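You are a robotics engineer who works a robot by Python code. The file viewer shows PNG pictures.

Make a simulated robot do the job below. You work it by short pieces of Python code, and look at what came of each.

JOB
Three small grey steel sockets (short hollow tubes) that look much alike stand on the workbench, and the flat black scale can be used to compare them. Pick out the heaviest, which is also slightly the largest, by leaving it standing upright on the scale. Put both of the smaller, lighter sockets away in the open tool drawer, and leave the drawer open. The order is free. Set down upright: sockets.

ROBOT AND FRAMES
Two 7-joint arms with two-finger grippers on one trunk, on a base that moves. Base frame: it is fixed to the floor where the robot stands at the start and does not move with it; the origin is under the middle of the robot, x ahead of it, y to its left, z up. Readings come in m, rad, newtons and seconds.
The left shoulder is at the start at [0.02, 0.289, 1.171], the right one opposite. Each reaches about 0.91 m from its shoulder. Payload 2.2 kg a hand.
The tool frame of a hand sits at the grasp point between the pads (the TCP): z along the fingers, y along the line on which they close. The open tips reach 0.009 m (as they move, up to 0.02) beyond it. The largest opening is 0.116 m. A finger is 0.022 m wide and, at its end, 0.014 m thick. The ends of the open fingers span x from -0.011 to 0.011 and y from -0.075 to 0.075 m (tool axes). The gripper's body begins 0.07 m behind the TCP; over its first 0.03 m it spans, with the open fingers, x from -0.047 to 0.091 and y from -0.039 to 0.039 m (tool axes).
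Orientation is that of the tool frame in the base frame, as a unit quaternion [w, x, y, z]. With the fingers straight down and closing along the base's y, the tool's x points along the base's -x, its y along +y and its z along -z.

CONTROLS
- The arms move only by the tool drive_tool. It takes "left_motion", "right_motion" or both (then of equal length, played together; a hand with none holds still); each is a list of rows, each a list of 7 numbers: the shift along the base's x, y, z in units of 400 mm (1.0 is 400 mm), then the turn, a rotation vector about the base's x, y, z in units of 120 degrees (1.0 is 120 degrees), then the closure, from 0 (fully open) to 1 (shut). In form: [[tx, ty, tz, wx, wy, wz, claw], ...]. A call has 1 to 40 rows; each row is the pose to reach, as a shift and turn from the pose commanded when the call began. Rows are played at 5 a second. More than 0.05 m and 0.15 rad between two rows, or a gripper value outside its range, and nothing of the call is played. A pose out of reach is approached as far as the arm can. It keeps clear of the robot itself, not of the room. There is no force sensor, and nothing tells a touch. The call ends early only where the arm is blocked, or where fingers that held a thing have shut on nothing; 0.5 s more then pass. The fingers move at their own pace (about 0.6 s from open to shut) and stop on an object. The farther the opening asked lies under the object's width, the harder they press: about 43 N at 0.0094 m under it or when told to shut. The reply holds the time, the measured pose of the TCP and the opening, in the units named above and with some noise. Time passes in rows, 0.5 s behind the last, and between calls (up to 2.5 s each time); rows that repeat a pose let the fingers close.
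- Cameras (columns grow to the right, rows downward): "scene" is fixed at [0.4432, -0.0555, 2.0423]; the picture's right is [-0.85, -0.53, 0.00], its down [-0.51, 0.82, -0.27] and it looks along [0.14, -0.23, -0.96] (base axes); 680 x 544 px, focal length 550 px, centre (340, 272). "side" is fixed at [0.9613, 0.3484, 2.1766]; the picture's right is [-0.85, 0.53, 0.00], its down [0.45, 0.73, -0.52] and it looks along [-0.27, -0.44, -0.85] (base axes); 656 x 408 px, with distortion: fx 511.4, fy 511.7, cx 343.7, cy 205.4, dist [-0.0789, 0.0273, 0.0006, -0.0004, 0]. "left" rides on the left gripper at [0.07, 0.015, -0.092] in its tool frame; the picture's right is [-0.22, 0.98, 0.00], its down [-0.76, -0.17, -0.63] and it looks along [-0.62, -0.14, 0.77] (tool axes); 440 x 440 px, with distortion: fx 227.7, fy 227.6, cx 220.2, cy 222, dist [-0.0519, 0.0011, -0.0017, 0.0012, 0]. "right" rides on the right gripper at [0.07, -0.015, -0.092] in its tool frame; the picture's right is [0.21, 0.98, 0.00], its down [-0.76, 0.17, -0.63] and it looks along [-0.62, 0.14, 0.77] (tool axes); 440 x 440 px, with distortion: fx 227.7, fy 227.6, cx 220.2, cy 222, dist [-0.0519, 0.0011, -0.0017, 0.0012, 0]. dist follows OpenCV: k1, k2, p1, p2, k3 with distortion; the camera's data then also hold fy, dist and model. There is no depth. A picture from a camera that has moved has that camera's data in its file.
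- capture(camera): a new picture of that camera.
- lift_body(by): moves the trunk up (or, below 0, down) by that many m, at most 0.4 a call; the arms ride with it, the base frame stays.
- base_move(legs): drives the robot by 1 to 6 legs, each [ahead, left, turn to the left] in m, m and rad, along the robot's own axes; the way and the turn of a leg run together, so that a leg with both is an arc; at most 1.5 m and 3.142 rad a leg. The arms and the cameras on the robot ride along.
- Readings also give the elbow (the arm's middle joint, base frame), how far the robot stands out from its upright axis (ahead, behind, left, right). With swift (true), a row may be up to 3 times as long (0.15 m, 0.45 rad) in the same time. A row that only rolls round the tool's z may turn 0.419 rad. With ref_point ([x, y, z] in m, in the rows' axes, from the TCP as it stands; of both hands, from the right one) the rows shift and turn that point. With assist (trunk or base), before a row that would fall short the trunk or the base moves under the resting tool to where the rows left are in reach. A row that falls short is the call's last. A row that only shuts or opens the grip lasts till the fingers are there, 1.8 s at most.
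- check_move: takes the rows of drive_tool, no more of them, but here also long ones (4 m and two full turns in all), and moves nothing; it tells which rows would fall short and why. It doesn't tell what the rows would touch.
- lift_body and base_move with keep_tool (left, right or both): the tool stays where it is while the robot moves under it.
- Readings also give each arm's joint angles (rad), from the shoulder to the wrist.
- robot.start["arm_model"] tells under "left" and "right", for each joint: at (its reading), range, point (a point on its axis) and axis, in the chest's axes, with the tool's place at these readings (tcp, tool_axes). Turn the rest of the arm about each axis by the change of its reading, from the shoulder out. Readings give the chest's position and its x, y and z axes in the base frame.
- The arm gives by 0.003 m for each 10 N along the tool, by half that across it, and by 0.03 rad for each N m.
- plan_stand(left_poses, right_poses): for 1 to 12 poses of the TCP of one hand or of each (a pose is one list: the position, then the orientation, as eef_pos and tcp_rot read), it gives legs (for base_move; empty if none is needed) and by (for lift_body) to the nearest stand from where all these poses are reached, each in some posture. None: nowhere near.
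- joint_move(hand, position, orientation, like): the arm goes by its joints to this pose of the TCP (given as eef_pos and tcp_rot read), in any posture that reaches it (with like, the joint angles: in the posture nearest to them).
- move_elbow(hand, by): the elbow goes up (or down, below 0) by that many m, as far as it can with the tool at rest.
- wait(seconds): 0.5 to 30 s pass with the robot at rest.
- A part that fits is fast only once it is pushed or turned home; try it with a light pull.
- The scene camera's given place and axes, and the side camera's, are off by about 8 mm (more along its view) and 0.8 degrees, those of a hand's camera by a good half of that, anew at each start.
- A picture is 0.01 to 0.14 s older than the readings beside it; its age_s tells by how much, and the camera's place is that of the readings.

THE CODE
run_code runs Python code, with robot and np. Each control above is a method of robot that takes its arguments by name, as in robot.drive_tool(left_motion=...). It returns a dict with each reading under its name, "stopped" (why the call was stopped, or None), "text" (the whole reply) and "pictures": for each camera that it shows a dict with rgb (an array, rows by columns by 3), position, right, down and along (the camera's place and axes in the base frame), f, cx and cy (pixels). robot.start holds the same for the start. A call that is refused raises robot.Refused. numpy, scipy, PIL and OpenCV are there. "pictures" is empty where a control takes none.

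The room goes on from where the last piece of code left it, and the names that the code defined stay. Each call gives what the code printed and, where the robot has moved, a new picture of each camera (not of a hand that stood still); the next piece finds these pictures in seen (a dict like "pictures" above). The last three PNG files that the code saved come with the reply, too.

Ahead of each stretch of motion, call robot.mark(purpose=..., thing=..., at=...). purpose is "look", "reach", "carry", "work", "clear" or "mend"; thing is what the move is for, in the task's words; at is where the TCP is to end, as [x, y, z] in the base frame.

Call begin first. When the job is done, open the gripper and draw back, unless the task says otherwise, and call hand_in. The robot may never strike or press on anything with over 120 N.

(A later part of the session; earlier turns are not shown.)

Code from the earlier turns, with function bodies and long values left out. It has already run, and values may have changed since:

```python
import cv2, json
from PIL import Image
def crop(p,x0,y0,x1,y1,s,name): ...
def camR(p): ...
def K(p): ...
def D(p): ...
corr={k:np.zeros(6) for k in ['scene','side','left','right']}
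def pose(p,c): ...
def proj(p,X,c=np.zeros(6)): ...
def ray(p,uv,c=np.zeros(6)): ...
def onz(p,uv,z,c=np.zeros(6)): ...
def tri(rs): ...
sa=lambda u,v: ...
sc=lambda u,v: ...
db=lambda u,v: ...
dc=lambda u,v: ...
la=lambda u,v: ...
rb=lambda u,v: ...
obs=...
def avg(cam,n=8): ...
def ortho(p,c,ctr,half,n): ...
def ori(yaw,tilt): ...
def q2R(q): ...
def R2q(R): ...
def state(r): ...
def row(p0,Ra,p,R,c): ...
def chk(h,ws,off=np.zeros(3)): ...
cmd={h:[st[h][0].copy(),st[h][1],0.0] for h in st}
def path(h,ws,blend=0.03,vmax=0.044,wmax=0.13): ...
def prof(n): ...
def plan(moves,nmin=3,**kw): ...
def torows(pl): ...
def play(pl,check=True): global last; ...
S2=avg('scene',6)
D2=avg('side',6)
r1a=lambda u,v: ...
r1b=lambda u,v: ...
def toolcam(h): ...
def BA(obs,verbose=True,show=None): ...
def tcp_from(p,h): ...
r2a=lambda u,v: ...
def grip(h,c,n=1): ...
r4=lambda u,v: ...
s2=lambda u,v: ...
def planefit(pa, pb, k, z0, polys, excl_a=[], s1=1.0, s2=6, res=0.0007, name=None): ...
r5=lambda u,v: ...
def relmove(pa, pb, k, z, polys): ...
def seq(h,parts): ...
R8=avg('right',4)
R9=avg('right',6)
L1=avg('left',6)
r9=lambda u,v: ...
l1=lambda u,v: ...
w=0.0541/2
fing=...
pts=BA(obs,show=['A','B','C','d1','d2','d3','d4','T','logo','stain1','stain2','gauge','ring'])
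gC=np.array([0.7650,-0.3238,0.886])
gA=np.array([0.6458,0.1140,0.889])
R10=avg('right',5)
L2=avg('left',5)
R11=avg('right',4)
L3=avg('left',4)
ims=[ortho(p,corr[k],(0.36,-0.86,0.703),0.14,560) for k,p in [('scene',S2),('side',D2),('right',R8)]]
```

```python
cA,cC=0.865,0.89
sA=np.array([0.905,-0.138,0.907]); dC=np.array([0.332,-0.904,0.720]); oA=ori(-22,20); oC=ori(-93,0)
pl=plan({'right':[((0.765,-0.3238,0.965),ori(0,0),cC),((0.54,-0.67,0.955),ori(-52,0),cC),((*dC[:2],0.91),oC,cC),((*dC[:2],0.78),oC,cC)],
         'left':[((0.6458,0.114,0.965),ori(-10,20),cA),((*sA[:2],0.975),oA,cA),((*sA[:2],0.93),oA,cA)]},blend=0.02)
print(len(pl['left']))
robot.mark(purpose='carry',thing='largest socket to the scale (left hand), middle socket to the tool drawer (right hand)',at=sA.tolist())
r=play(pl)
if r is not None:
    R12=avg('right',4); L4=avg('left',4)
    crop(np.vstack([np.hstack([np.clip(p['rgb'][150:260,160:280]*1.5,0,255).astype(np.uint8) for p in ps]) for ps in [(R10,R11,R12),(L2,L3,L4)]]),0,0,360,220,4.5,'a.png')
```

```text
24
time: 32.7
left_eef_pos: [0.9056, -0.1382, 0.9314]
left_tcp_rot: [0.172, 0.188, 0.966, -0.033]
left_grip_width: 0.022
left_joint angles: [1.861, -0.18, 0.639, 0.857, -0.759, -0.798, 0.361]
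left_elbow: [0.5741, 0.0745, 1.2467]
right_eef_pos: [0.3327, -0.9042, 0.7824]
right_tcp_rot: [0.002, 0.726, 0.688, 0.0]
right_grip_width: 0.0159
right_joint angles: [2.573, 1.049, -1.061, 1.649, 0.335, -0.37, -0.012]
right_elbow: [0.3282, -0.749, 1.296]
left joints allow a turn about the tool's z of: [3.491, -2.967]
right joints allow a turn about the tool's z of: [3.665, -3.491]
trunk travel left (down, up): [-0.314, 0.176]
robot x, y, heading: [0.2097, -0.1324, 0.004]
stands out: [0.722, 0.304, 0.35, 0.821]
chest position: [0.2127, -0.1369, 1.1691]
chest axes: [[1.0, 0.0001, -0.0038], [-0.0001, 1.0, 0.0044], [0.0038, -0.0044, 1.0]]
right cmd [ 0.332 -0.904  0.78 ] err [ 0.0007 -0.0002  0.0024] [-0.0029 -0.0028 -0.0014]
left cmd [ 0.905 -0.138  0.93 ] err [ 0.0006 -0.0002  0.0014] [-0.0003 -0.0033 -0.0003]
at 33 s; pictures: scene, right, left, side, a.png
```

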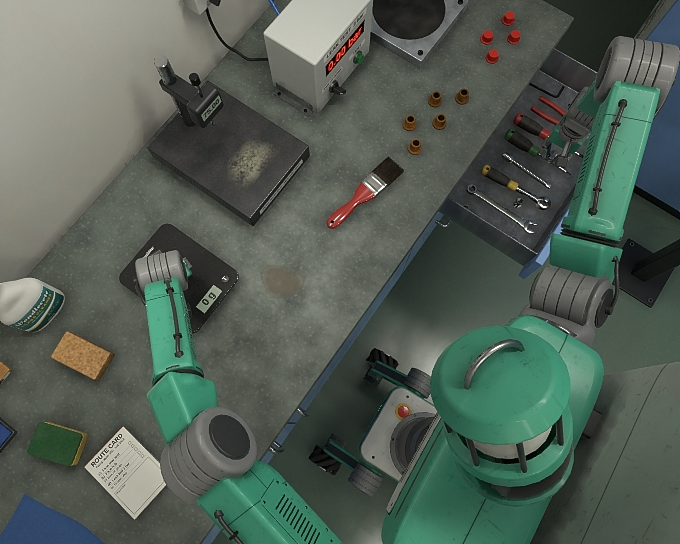

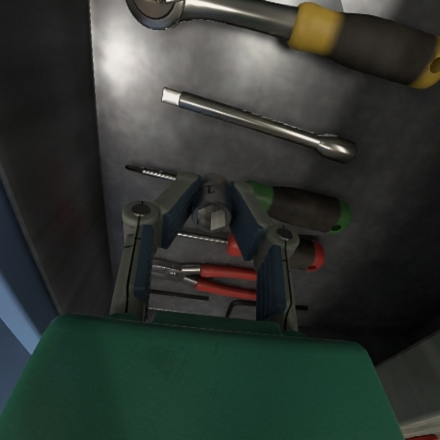

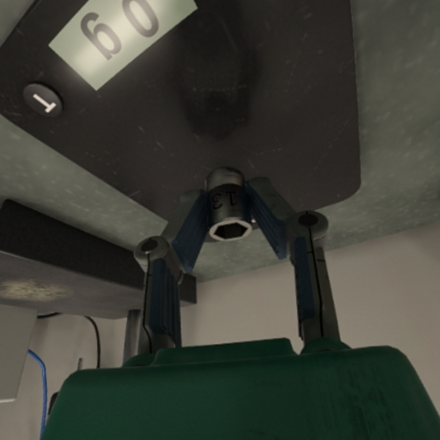

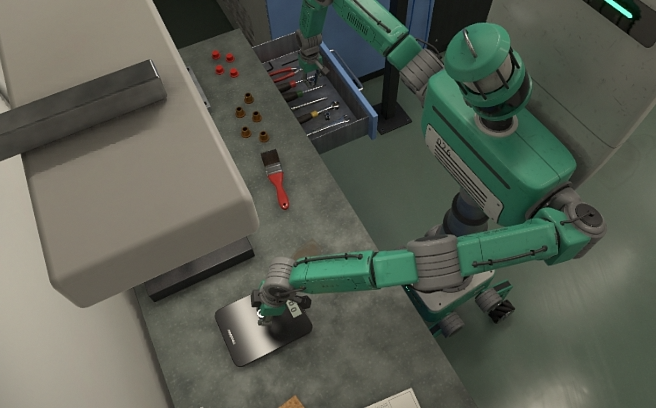

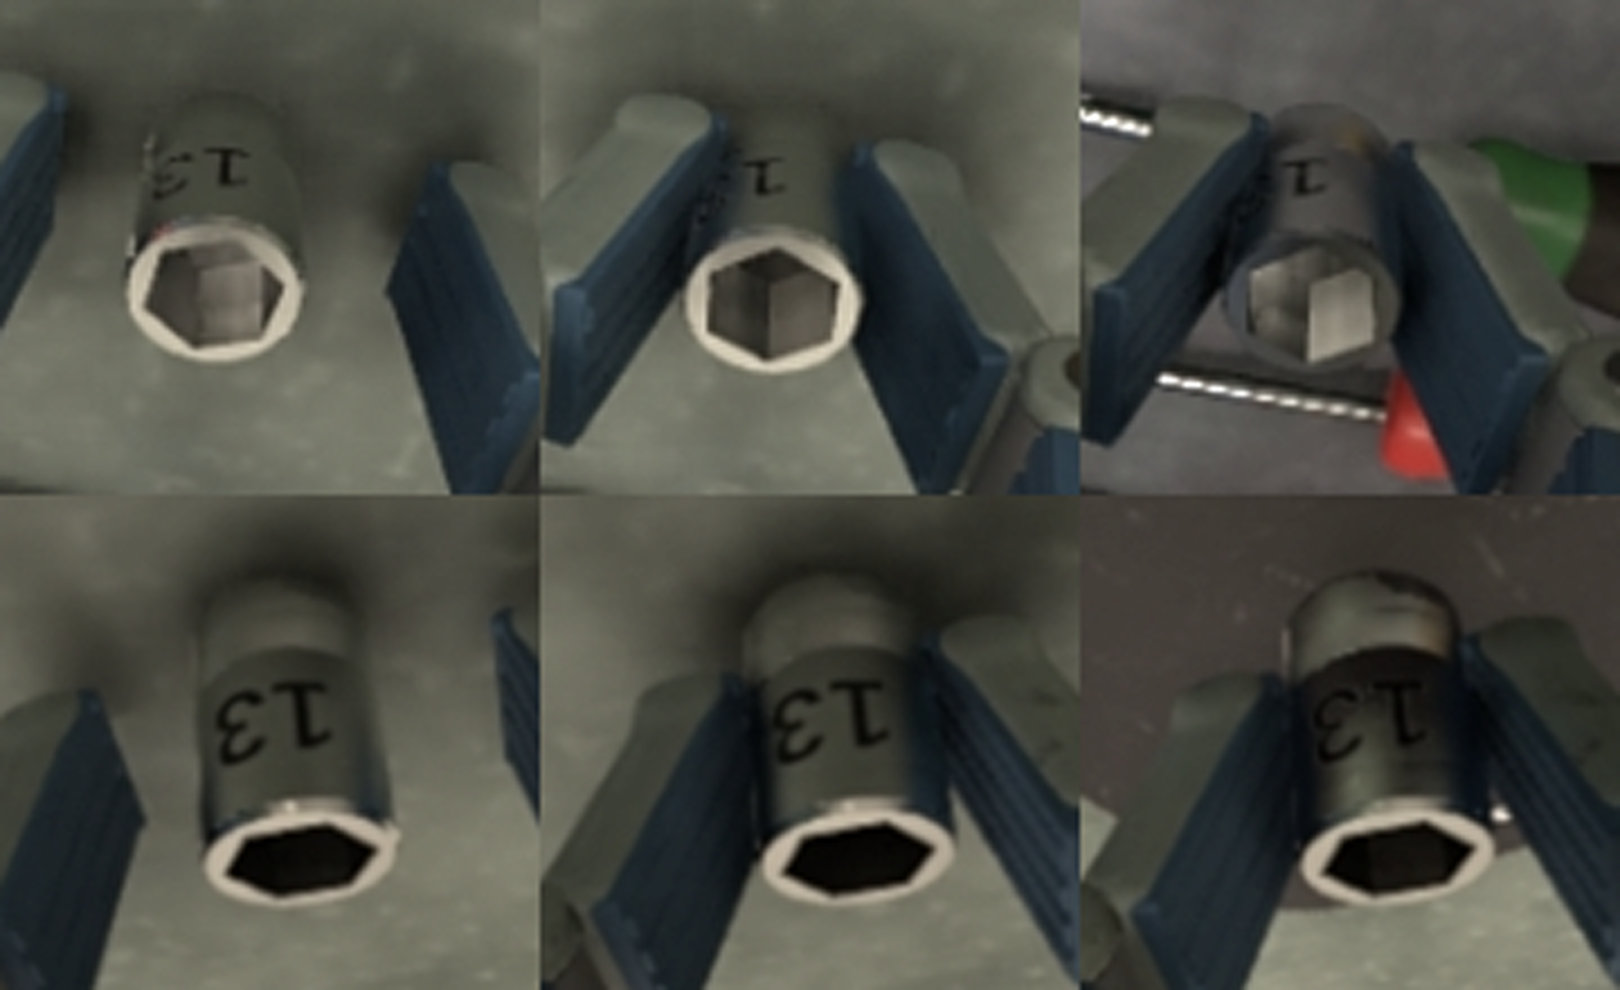

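```python
im=ortho(R12,corr['right'],(0.36,-0.86,0.703),0.14,560); cv2.circle(im,(int(280+(-0.86+0.904)*2000),int(280+(0.36-0.332)*2000)),20,(255,0,0),1)
Image.fromarray(np.clip(im*1.5,0,255).astype(np.uint8)).save('b.png')
for n,uv in [('d1',(98,90.5)),('d2',(48,44.5)),('d4',(198.5,8)),('T',(43.5,101.5))]: obs[n].append(('left',L4,uv))
obs['A'].append(('left',L2,(140+(1234-800)/5,140+455/5))); obs['C'].append(('right',R10,(140+339/5,140+377/5)))
pts=BA(obs,show=['A','C','d1','d2','d3','d4','T','logo','stain1','stain2'])
```

```text
scene [-0.0009 -0.0015  0.0057 -0.0008  0.0008  0.0066]
side [-0.0011 -0.0066  0.0132 -0.0048 -0.0037  0.0002]
left [-0.0041 -0.0027 -0.0013  0.     -0.0011 -0.0043]
right [ 0.0041  0.0017 -0.0053  0.0005  0.0027  0.001 ]
finger [-0.0001  0.0012 -0.0001] cost 48.626257514664445
[[-0.      0.0003  0.0001 -0.0005 -0.0001  0.0001]
 [-0.      0.0002 -0.0005 -0.0002 -0.0004  0.0003]
 [-0.0002 -0.     -0.      0.0001 -0.0003 -0.0001]
 [ 0.0001 -0.0004  0.      0.0004  0.0001 -0.    ]
 [ 0.0003  0.0002  0.0002 -0.0002  0.0003  0.    ]
 [-0.0002 -0.0009 -0.0001  0.0008  0.0001 -0.0001]
 [ 0.     -0.0001  0.     -0.0002  0.0001  0.    ]
 [ 0.0001  0.0002  0.     -0.0002  0.0001 -0.    ]
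 [-0.0001  0.0004  0.     -0.0004 -0.     -0.0004]
 [ 0.0005 -0.0006 -0.0007  0.0011  0.001   0.0005]
 [-0.0002  0.0004  0.0007 -0.0005 -0.0005 -0.0007]]
A [0.6479 0.1138 0.8925] [0.001  0.0005 0.0011] [0.3, 0.1, 1.0, 0.6, 0.4, 1.2]
C [ 0.7645 -0.3232  0.8898] [0.0009 0.0004 0.0013] [0.3, 0.1, 0.9, 0.6, 0.4, 0.5]
T [ 0.8234 -0.1897  0.8792] [0.0007 0.0006 0.0011] [0.5, 0.4, 0.5, 0.3, 0.5, 1.1]
d1 [ 0.8373 -0.1656  0.8763] [0.0007 0.0005 0.0011] [0.5, 0.7, 1.1, 0.1, 0.1, 1.3]
d2 [ 0.8126 -0.1644  0.8762] [0.0007 0.0005 0.0011] [0.0, 0.1, 0.4, 0.2, 0.4, 1.2]
d3 [ 0.8178 -0.1025  0.8755] [0.0009 0.0007 0.0012] [0.2, 0.1, 0.5, 0.4, 0.1]
d4 [ 0.8406 -0.1053  0.8776] [0.0008 0.0005 0.0012] [0.1, 0.2, 0.5, 0.3, 0.3, 1.1]
logo [ 1.003  -0.1452  0.876 ] [0.0012 0.0009 0.0015] [0.1, 0.1, 0.0, 0.1]
stain1 [ 0.6794 -0.2909  0.858 ] [0.0007 0.0004 0.0012] [0.8, 0.2, 1.1, 0.3, 1.3, 0.3]
stain2 [ 0.6674 -0.252   0.8589] [0.0007 0.0005 0.0012] [0.2, 1.0, 0.1]
at 33 s; pictures: b.png
```

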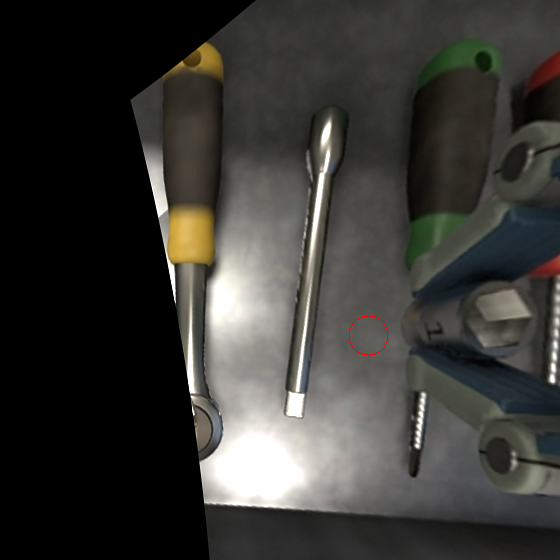

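```python
sA=np.array([0.905,-0.138,0.906]); dC=np.array([0.332,-0.9035,0.7185])
robot.mark(purpose='carry',thing='largest socket to the scale (left hand), middle socket to the tool drawer (right hand)',at=sA.tolist())
r=play(plan({'right':[(dC,oC,cC)],'left':[(sA,oA,cA)]},vmax=0.016))
R13=avg('right',4); L5=avg('left',4)
print(tcp_from(R12,'right'),tcp_from(R13,'right'),tcp_from(L4,'left'),tcp_from(L5,'left'))
crop(np.vstack([np.hstack([np.clip(p['rgb'][130:260,160:280]*1.8,0,255).astype(np.uint8) for p in ps]) for ps in [(R12,R13),(L4,L5)]]),0,0,240,260,4,'a.png')
```

```text
time: 35.2
left_eef_pos: [0.9049, -0.1393, 0.9071]
left_tcp_rot: [0.171, 0.188, 0.967, -0.033]
left_grip_width: 0.022
left_joint angles: [1.817, -0.195, 0.62, 0.834, -0.761, -0.773, 0.361]
left_elbow: [0.5789, 0.0682, 1.2332]
right_eef_pos: [0.3307, -0.905, 0.7215]
right_tcp_rot: [0.002, 0.725, 0.689, -0.001]
right_grip_width: 0.0159
right_joint angles: [2.398, 1.185, -0.874, 1.539, 0.279, -0.318, 0.033]
right_elbow: [0.3194, -0.766, 1.2418]
left joints allow a turn about the tool's z of: [3.491, -2.967]
right joints allow a turn about the tool's z of: [3.665, -3.665]
trunk travel left (down, up): [-0.314, 0.176]
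robot x, y, heading: [0.2097, -0.1325, 0.004]
stands out: [0.721, 0.304, 0.353, 0.821]
chest position: [0.2125, -0.1351, 1.1712]
chest axes: [[1.0, 0.0001, -0.0032], [-0.0001, 1.0, 0.0026], [0.0032, -0.0026, 1.0]]
right cmd [ 0.332  -0.9035  0.7185] err [-0.0013 -0.0015  0.003 ] [-0.0043 -0.0013  0.0015]
left cmd [ 0.905 -0.138  0.906] err [-0.0001 -0.0013  0.0011] [ 0.0001 -0.001   0.    ]
[ 0.33351055 -0.9045563   0.78117479] [ 0.33210413 -0.9048638   0.72188228] [ 0.90538785 -0.13691875  0.93115268] [ 0.90440384 -0.13882124  0.90850194]
at 35 s; pictures: scene, right, left, side, a.png
```

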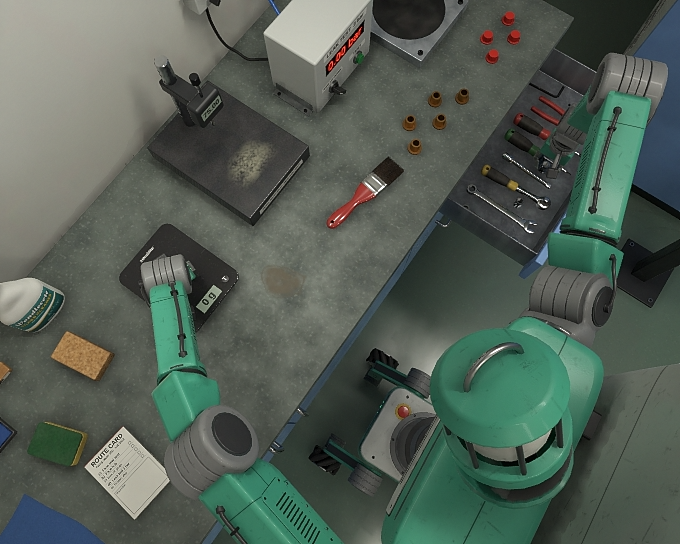

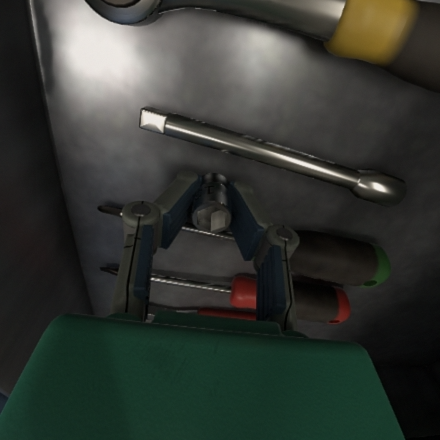

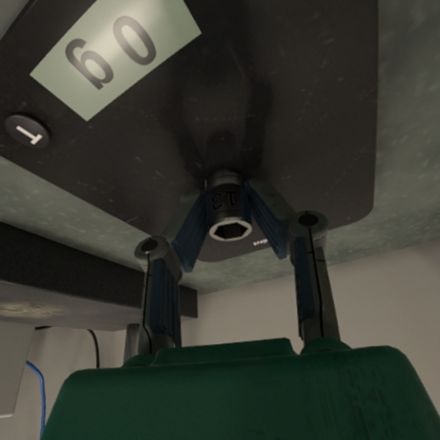

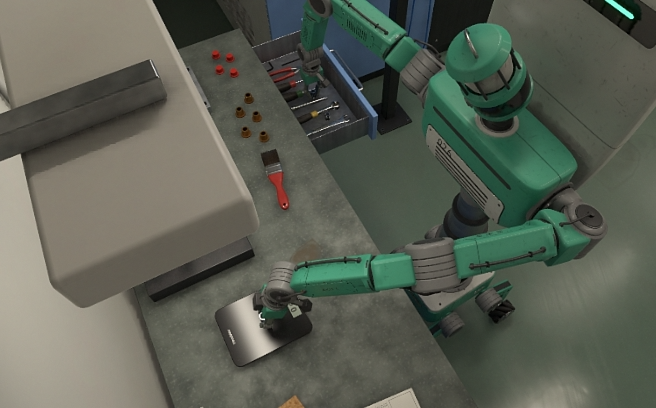

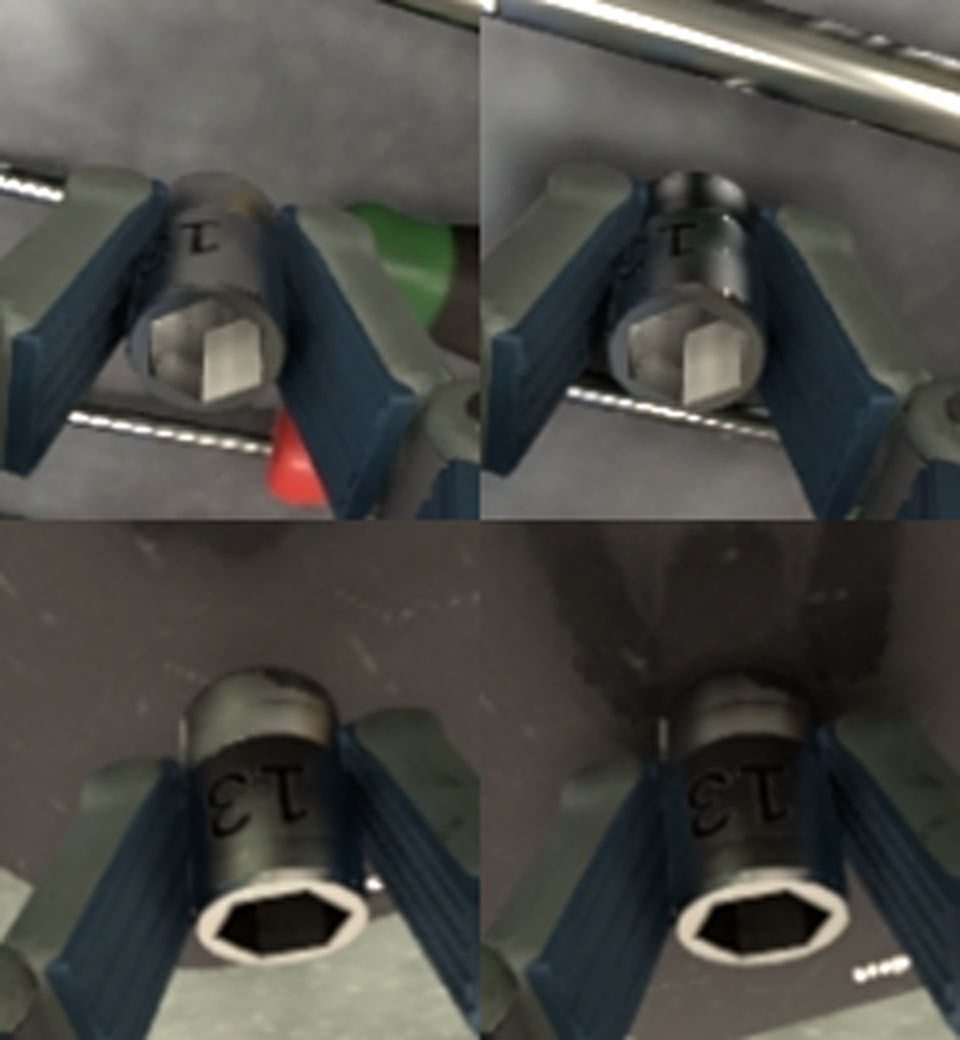

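```python
sA2=sA-[0,0,0.002]
robot.mark(purpose='carry',thing='largest socket onto the scale, middle socket let go in the drawer',at=sA2.tolist())
play({'right':[(dC,oC,0.82),(dC,oC,0.65)],'left':[(sA-[0,0,0.001],oA,cA),(sA2,oA,cA)]},check=False)
R14=avg('right',4); L6=avg('left',4)
relmove(L5,L6,'left',0.8765,[[(22,75),(100,3),(190,3),(210,35),(88,128)]])
```

```text
time: 36.3
left_eef_pos: [0.9049, -0.1397, 0.9067]
left_tcp_rot: [0.172, 0.188, 0.966, -0.033]
left_grip_width: 0.022
left_joint angles: [1.82, -0.19, 0.618, 0.843, -0.763, -0.766, 0.363]
left_elbow: [0.5799, 0.0717, 1.2355]
right_eef_pos: [0.3312, -0.9046, 0.7179]
right_tcp_rot: [0.0, 0.727, 0.687, 0.0]
right_grip_width: 0.0387
right_joint angles: [2.381, 1.187, -0.859, 1.538, 0.276, -0.316, 0.04]
right_elbow: [0.3225, -0.7654, 1.239]
left joints allow a turn about the tool's z of: [3.491, -2.967]
right joints allow a turn about the tool's z of: [3.665, -3.665]
trunk travel left (down, up): [-0.314, 0.176]
robot x, y, heading: [0.2097, -0.1325, 0.004]
stands out: [0.721, 0.304, 0.351, 0.821]
chest position: [0.212, -0.1369, 1.1695]
chest axes: [[1.0, 0.0001, -0.0033], [-0.0001, 1.0, 0.0047], [0.0033, -0.0047, 1.0]]
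right cmd [ 0.332  -0.9035  0.7185] err [-0.0008 -0.0011 -0.0006] [ 0.      0.     -0.0042]
left cmd [ 0.905 -0.138  0.904] err [-0.0001 -0.0017  0.0027] [-0.0003 -0.0033 -0.0003]
moved [ 0.     -0.0001 -0.0008] rot [-0.0017 -0.0022 -0.0028] rms 0.76
at 36 s; pictures: scene, right, side
```

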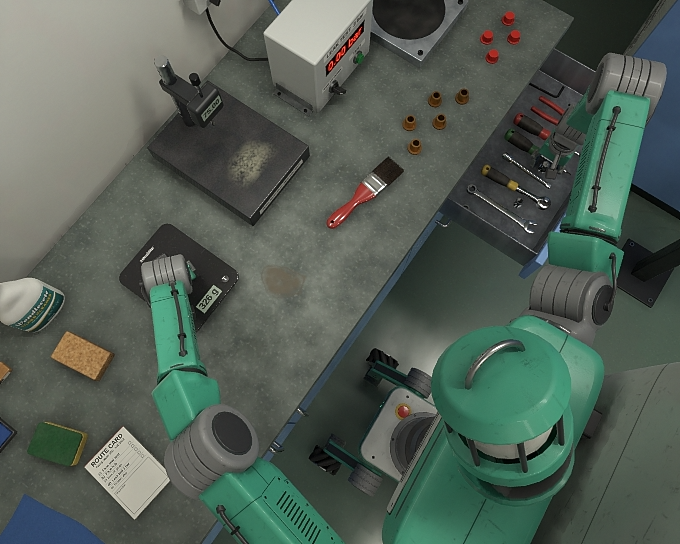

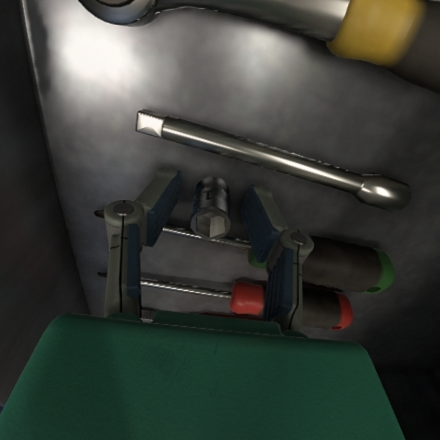

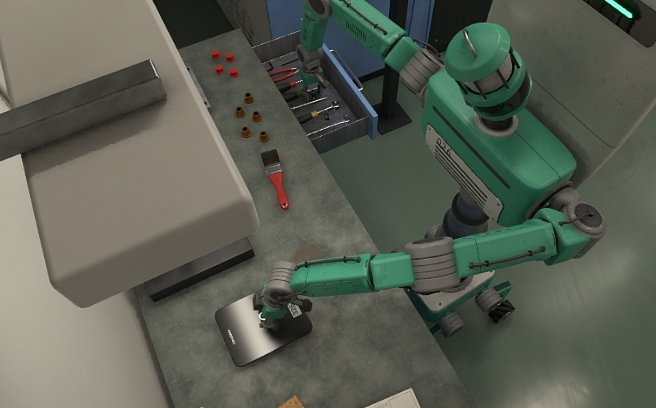

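```python
robot.mark(purpose='clear',thing='sockets on the scale and in the drawer',at=[0.80,-0.07,1.03])
pl_l=seq('left',[([(sA2+[0,0,0.001],oA,0.77),(sA2+[0,0,0.001],oA,0.5)],None),([((0.89,-0.132,0.975),oA,0.6),((0.80,-0.07,1.03),oA,0.0)],{'blend':0.02})])
pl_r=plan({'right':[((0.332,-0.9035,0.85),oC,0.65),((0.345,-0.87,0.96),oC,0.0)]},nmin=len(pl_l),blend=0.015)['right']
print(len(pl_l),len(pl_r))
play({'left':pl_l,'right':pl_r})
R15=avg('right',4); L7=avg('left',4); S3=avg('scene',4); D3=avg('side',4)
crop(np.hstack([R15['rgb'][:300],L7['rgb'][:300]]),0,0,880,300,2,'a.png')
crop(np.hstack([S3['rgb'][200:360,100:260],S3['rgb'][90:250,450:610]]),0,0,320,160,5,'b.png')
crop(np.hstack([D3['rgb'][250:380,200:330],D3['rgb'][20:150,255:385]]),0,0,260,130,6,'c.png')
```

```text
9 9
time: 39.2
left_eef_pos: [0.7984, -0.0678, 1.0313]
left_tcp_rot: [0.172, 0.186, 0.967, -0.031]
left_grip_width: 0.114
left_joint angles: [2.335, 0.024, 0.593, 1.567, -0.766, -0.625, 0.541]
left_elbow: [0.5081, 0.1478, 1.4051]
right_eef_pos: [0.3443, -0.8691, 0.9604]
right_tcp_rot: [-0.001, 0.727, 0.687, -0.001]
right_grip_width: 0.1145
right_joint angles: [2.759, 0.599, -1.278, 1.892, 0.368, -0.607, -0.003]
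right_elbow: [0.3424, -0.6471, 1.4299]
left joints allow a turn about the tool's z of: [3.84, -2.269]
right joints allow a turn about the tool's z of: [3.665, -3.316]
trunk travel left (down, up): [-0.314, 0.176]
robot x, y, heading: [0.2097, -0.1325, 0.004]
stands out: [0.631, 0.304, 0.354, 0.788]
chest position: [0.2113, -0.1351, 1.17]
chest axes: [[1.0, 0.0001, -0.0032], [-0.0001, 1.0, 0.0034], [0.0032, -0.0034, 1.0]]
left cmd [ 0.8  -0.07  1.03] err [-0.0016  0.0022  0.0013] [ 0.0029 -0.0036  0.0046]
right cmd [ 0.345 -0.87   0.96 ] err [-0.0007  0.0009  0.0004] [ 0.0001  0.0028 -0.0042]
at 39 s; pictures: scene, right, left, side, a.png, b.png, c.png
```

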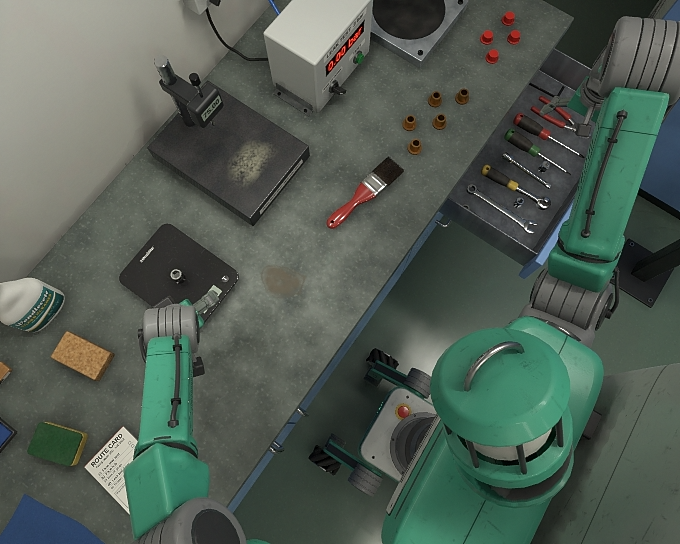

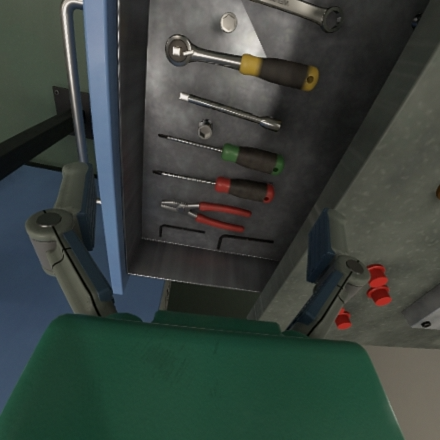

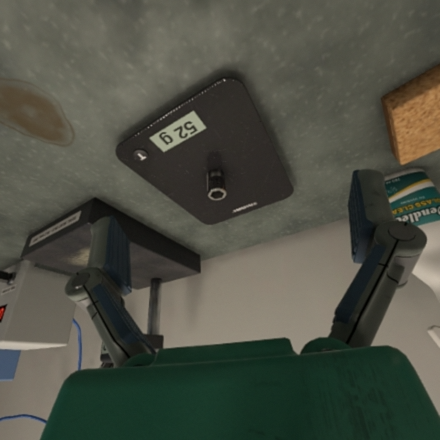

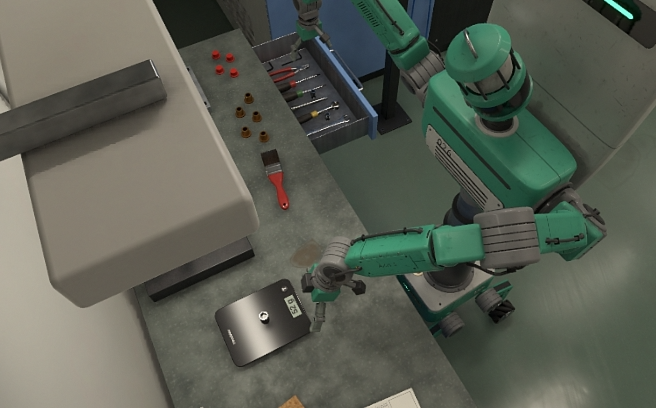

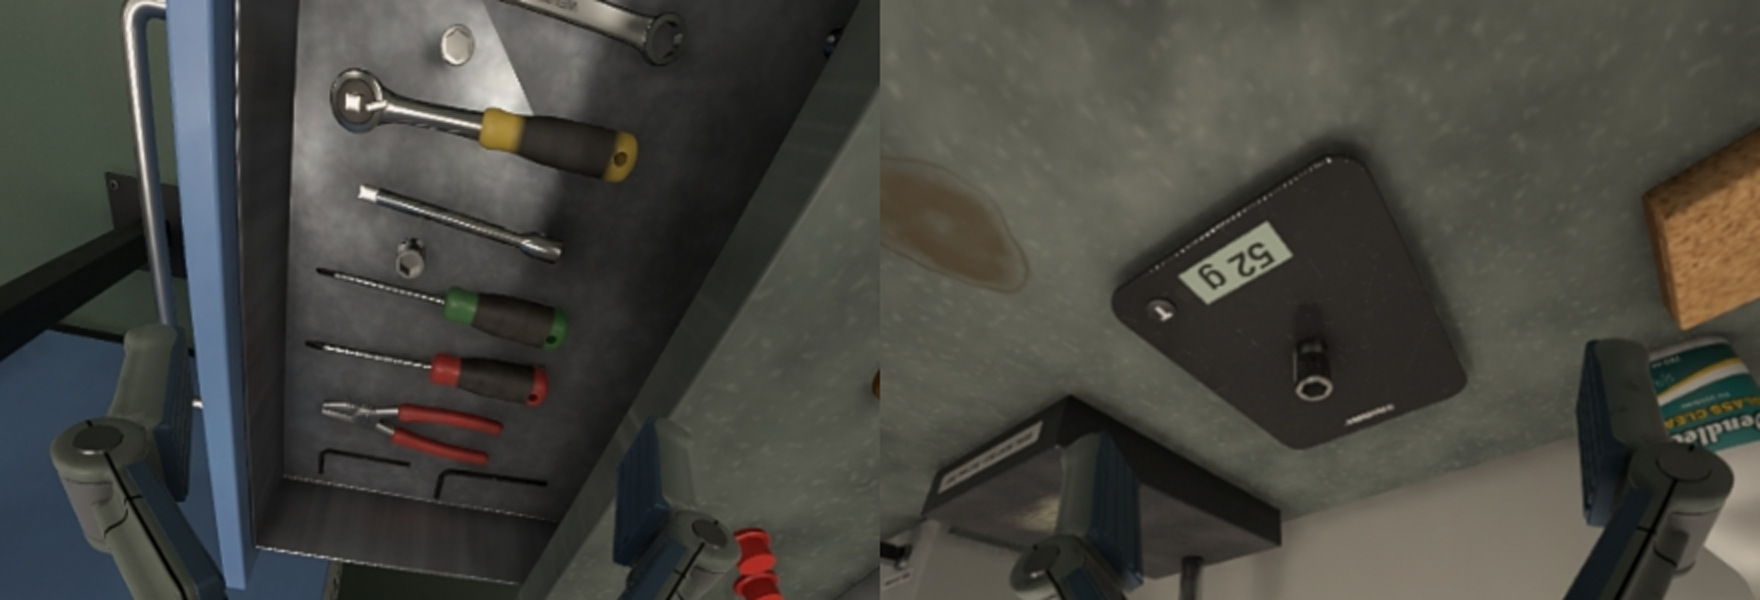

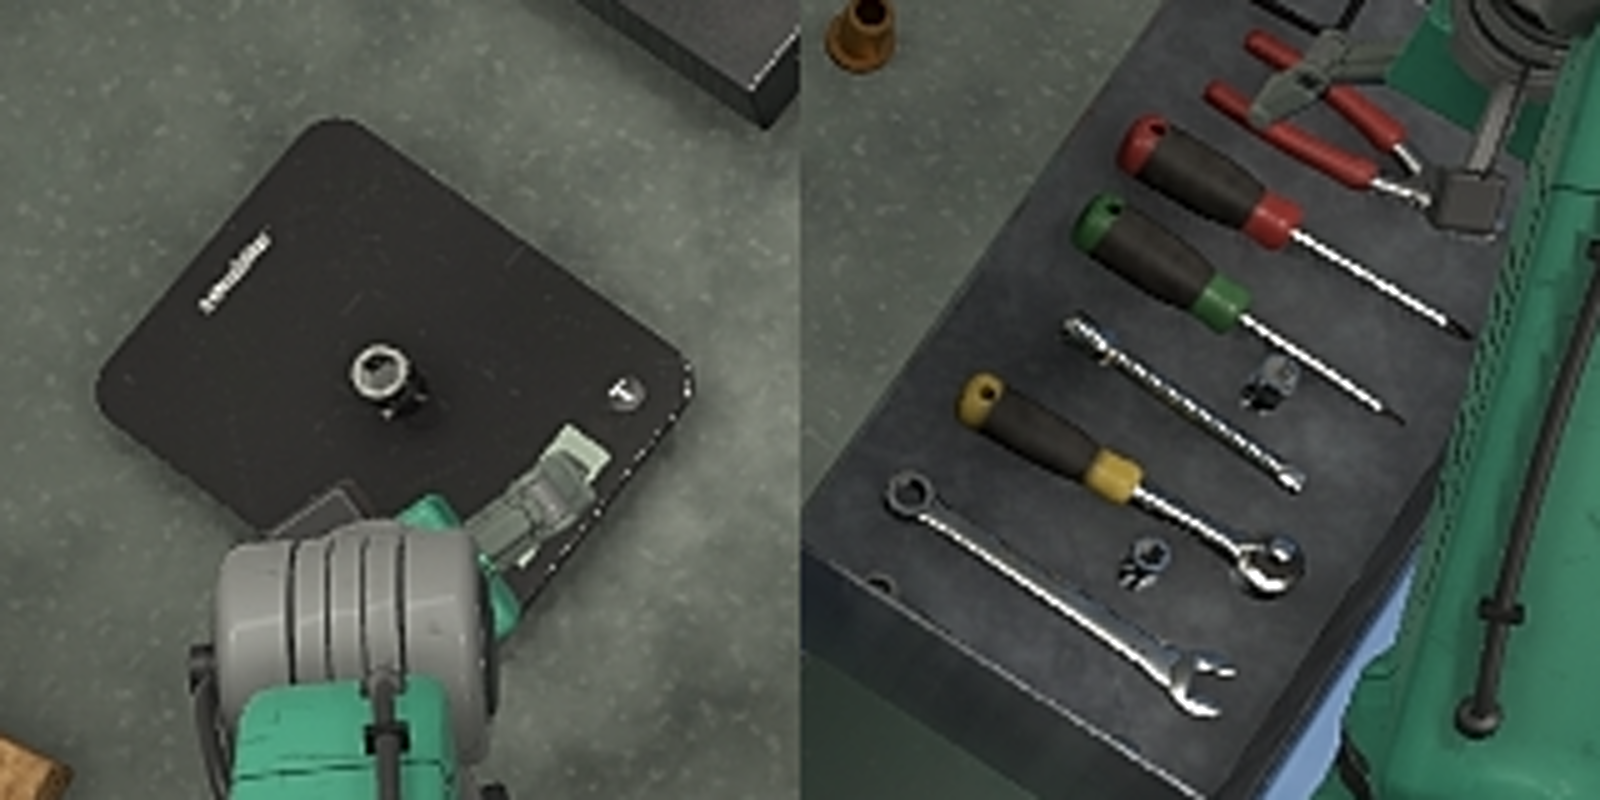

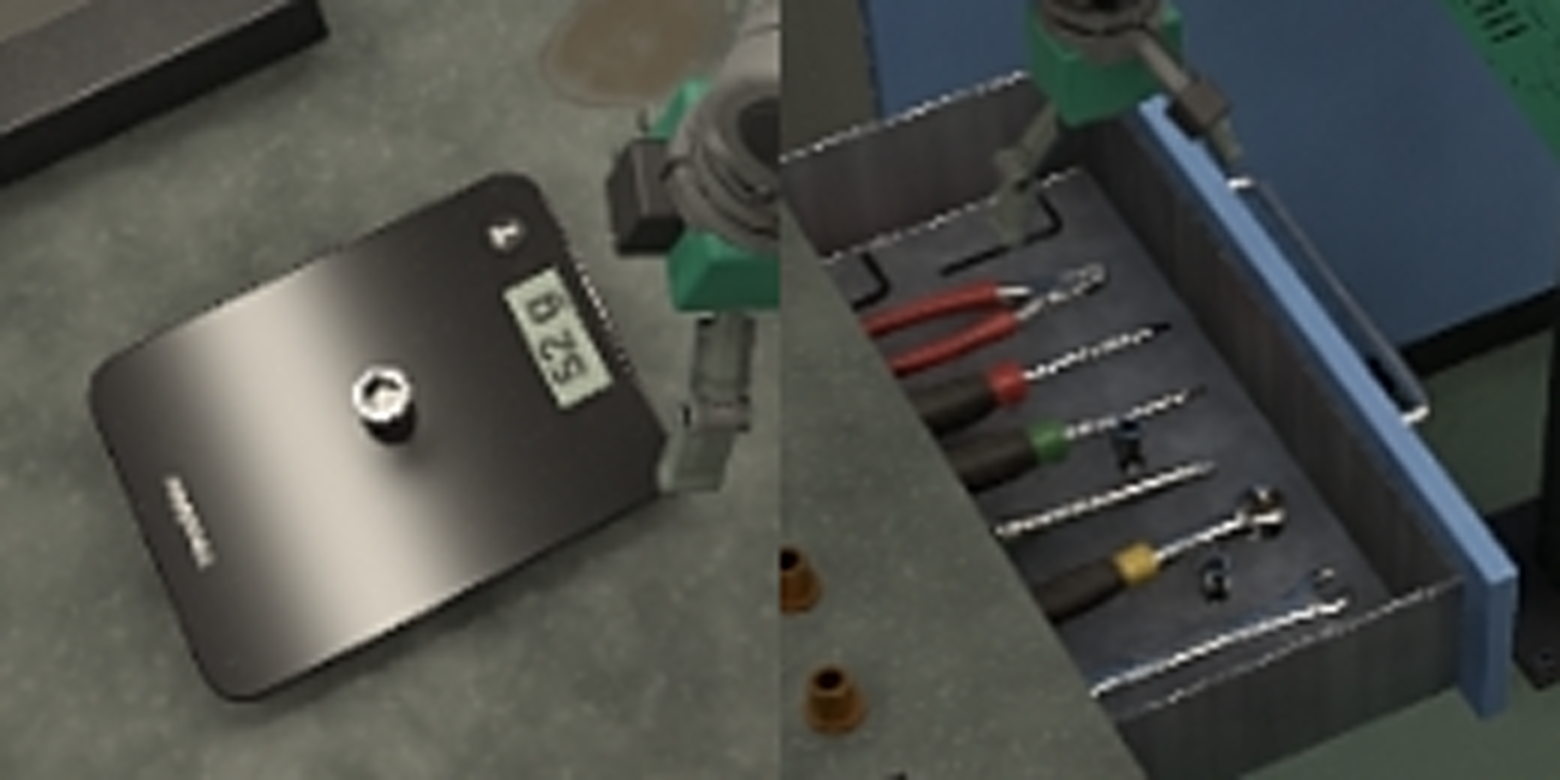

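Request:
hand_in()

```text
Handed in.
```

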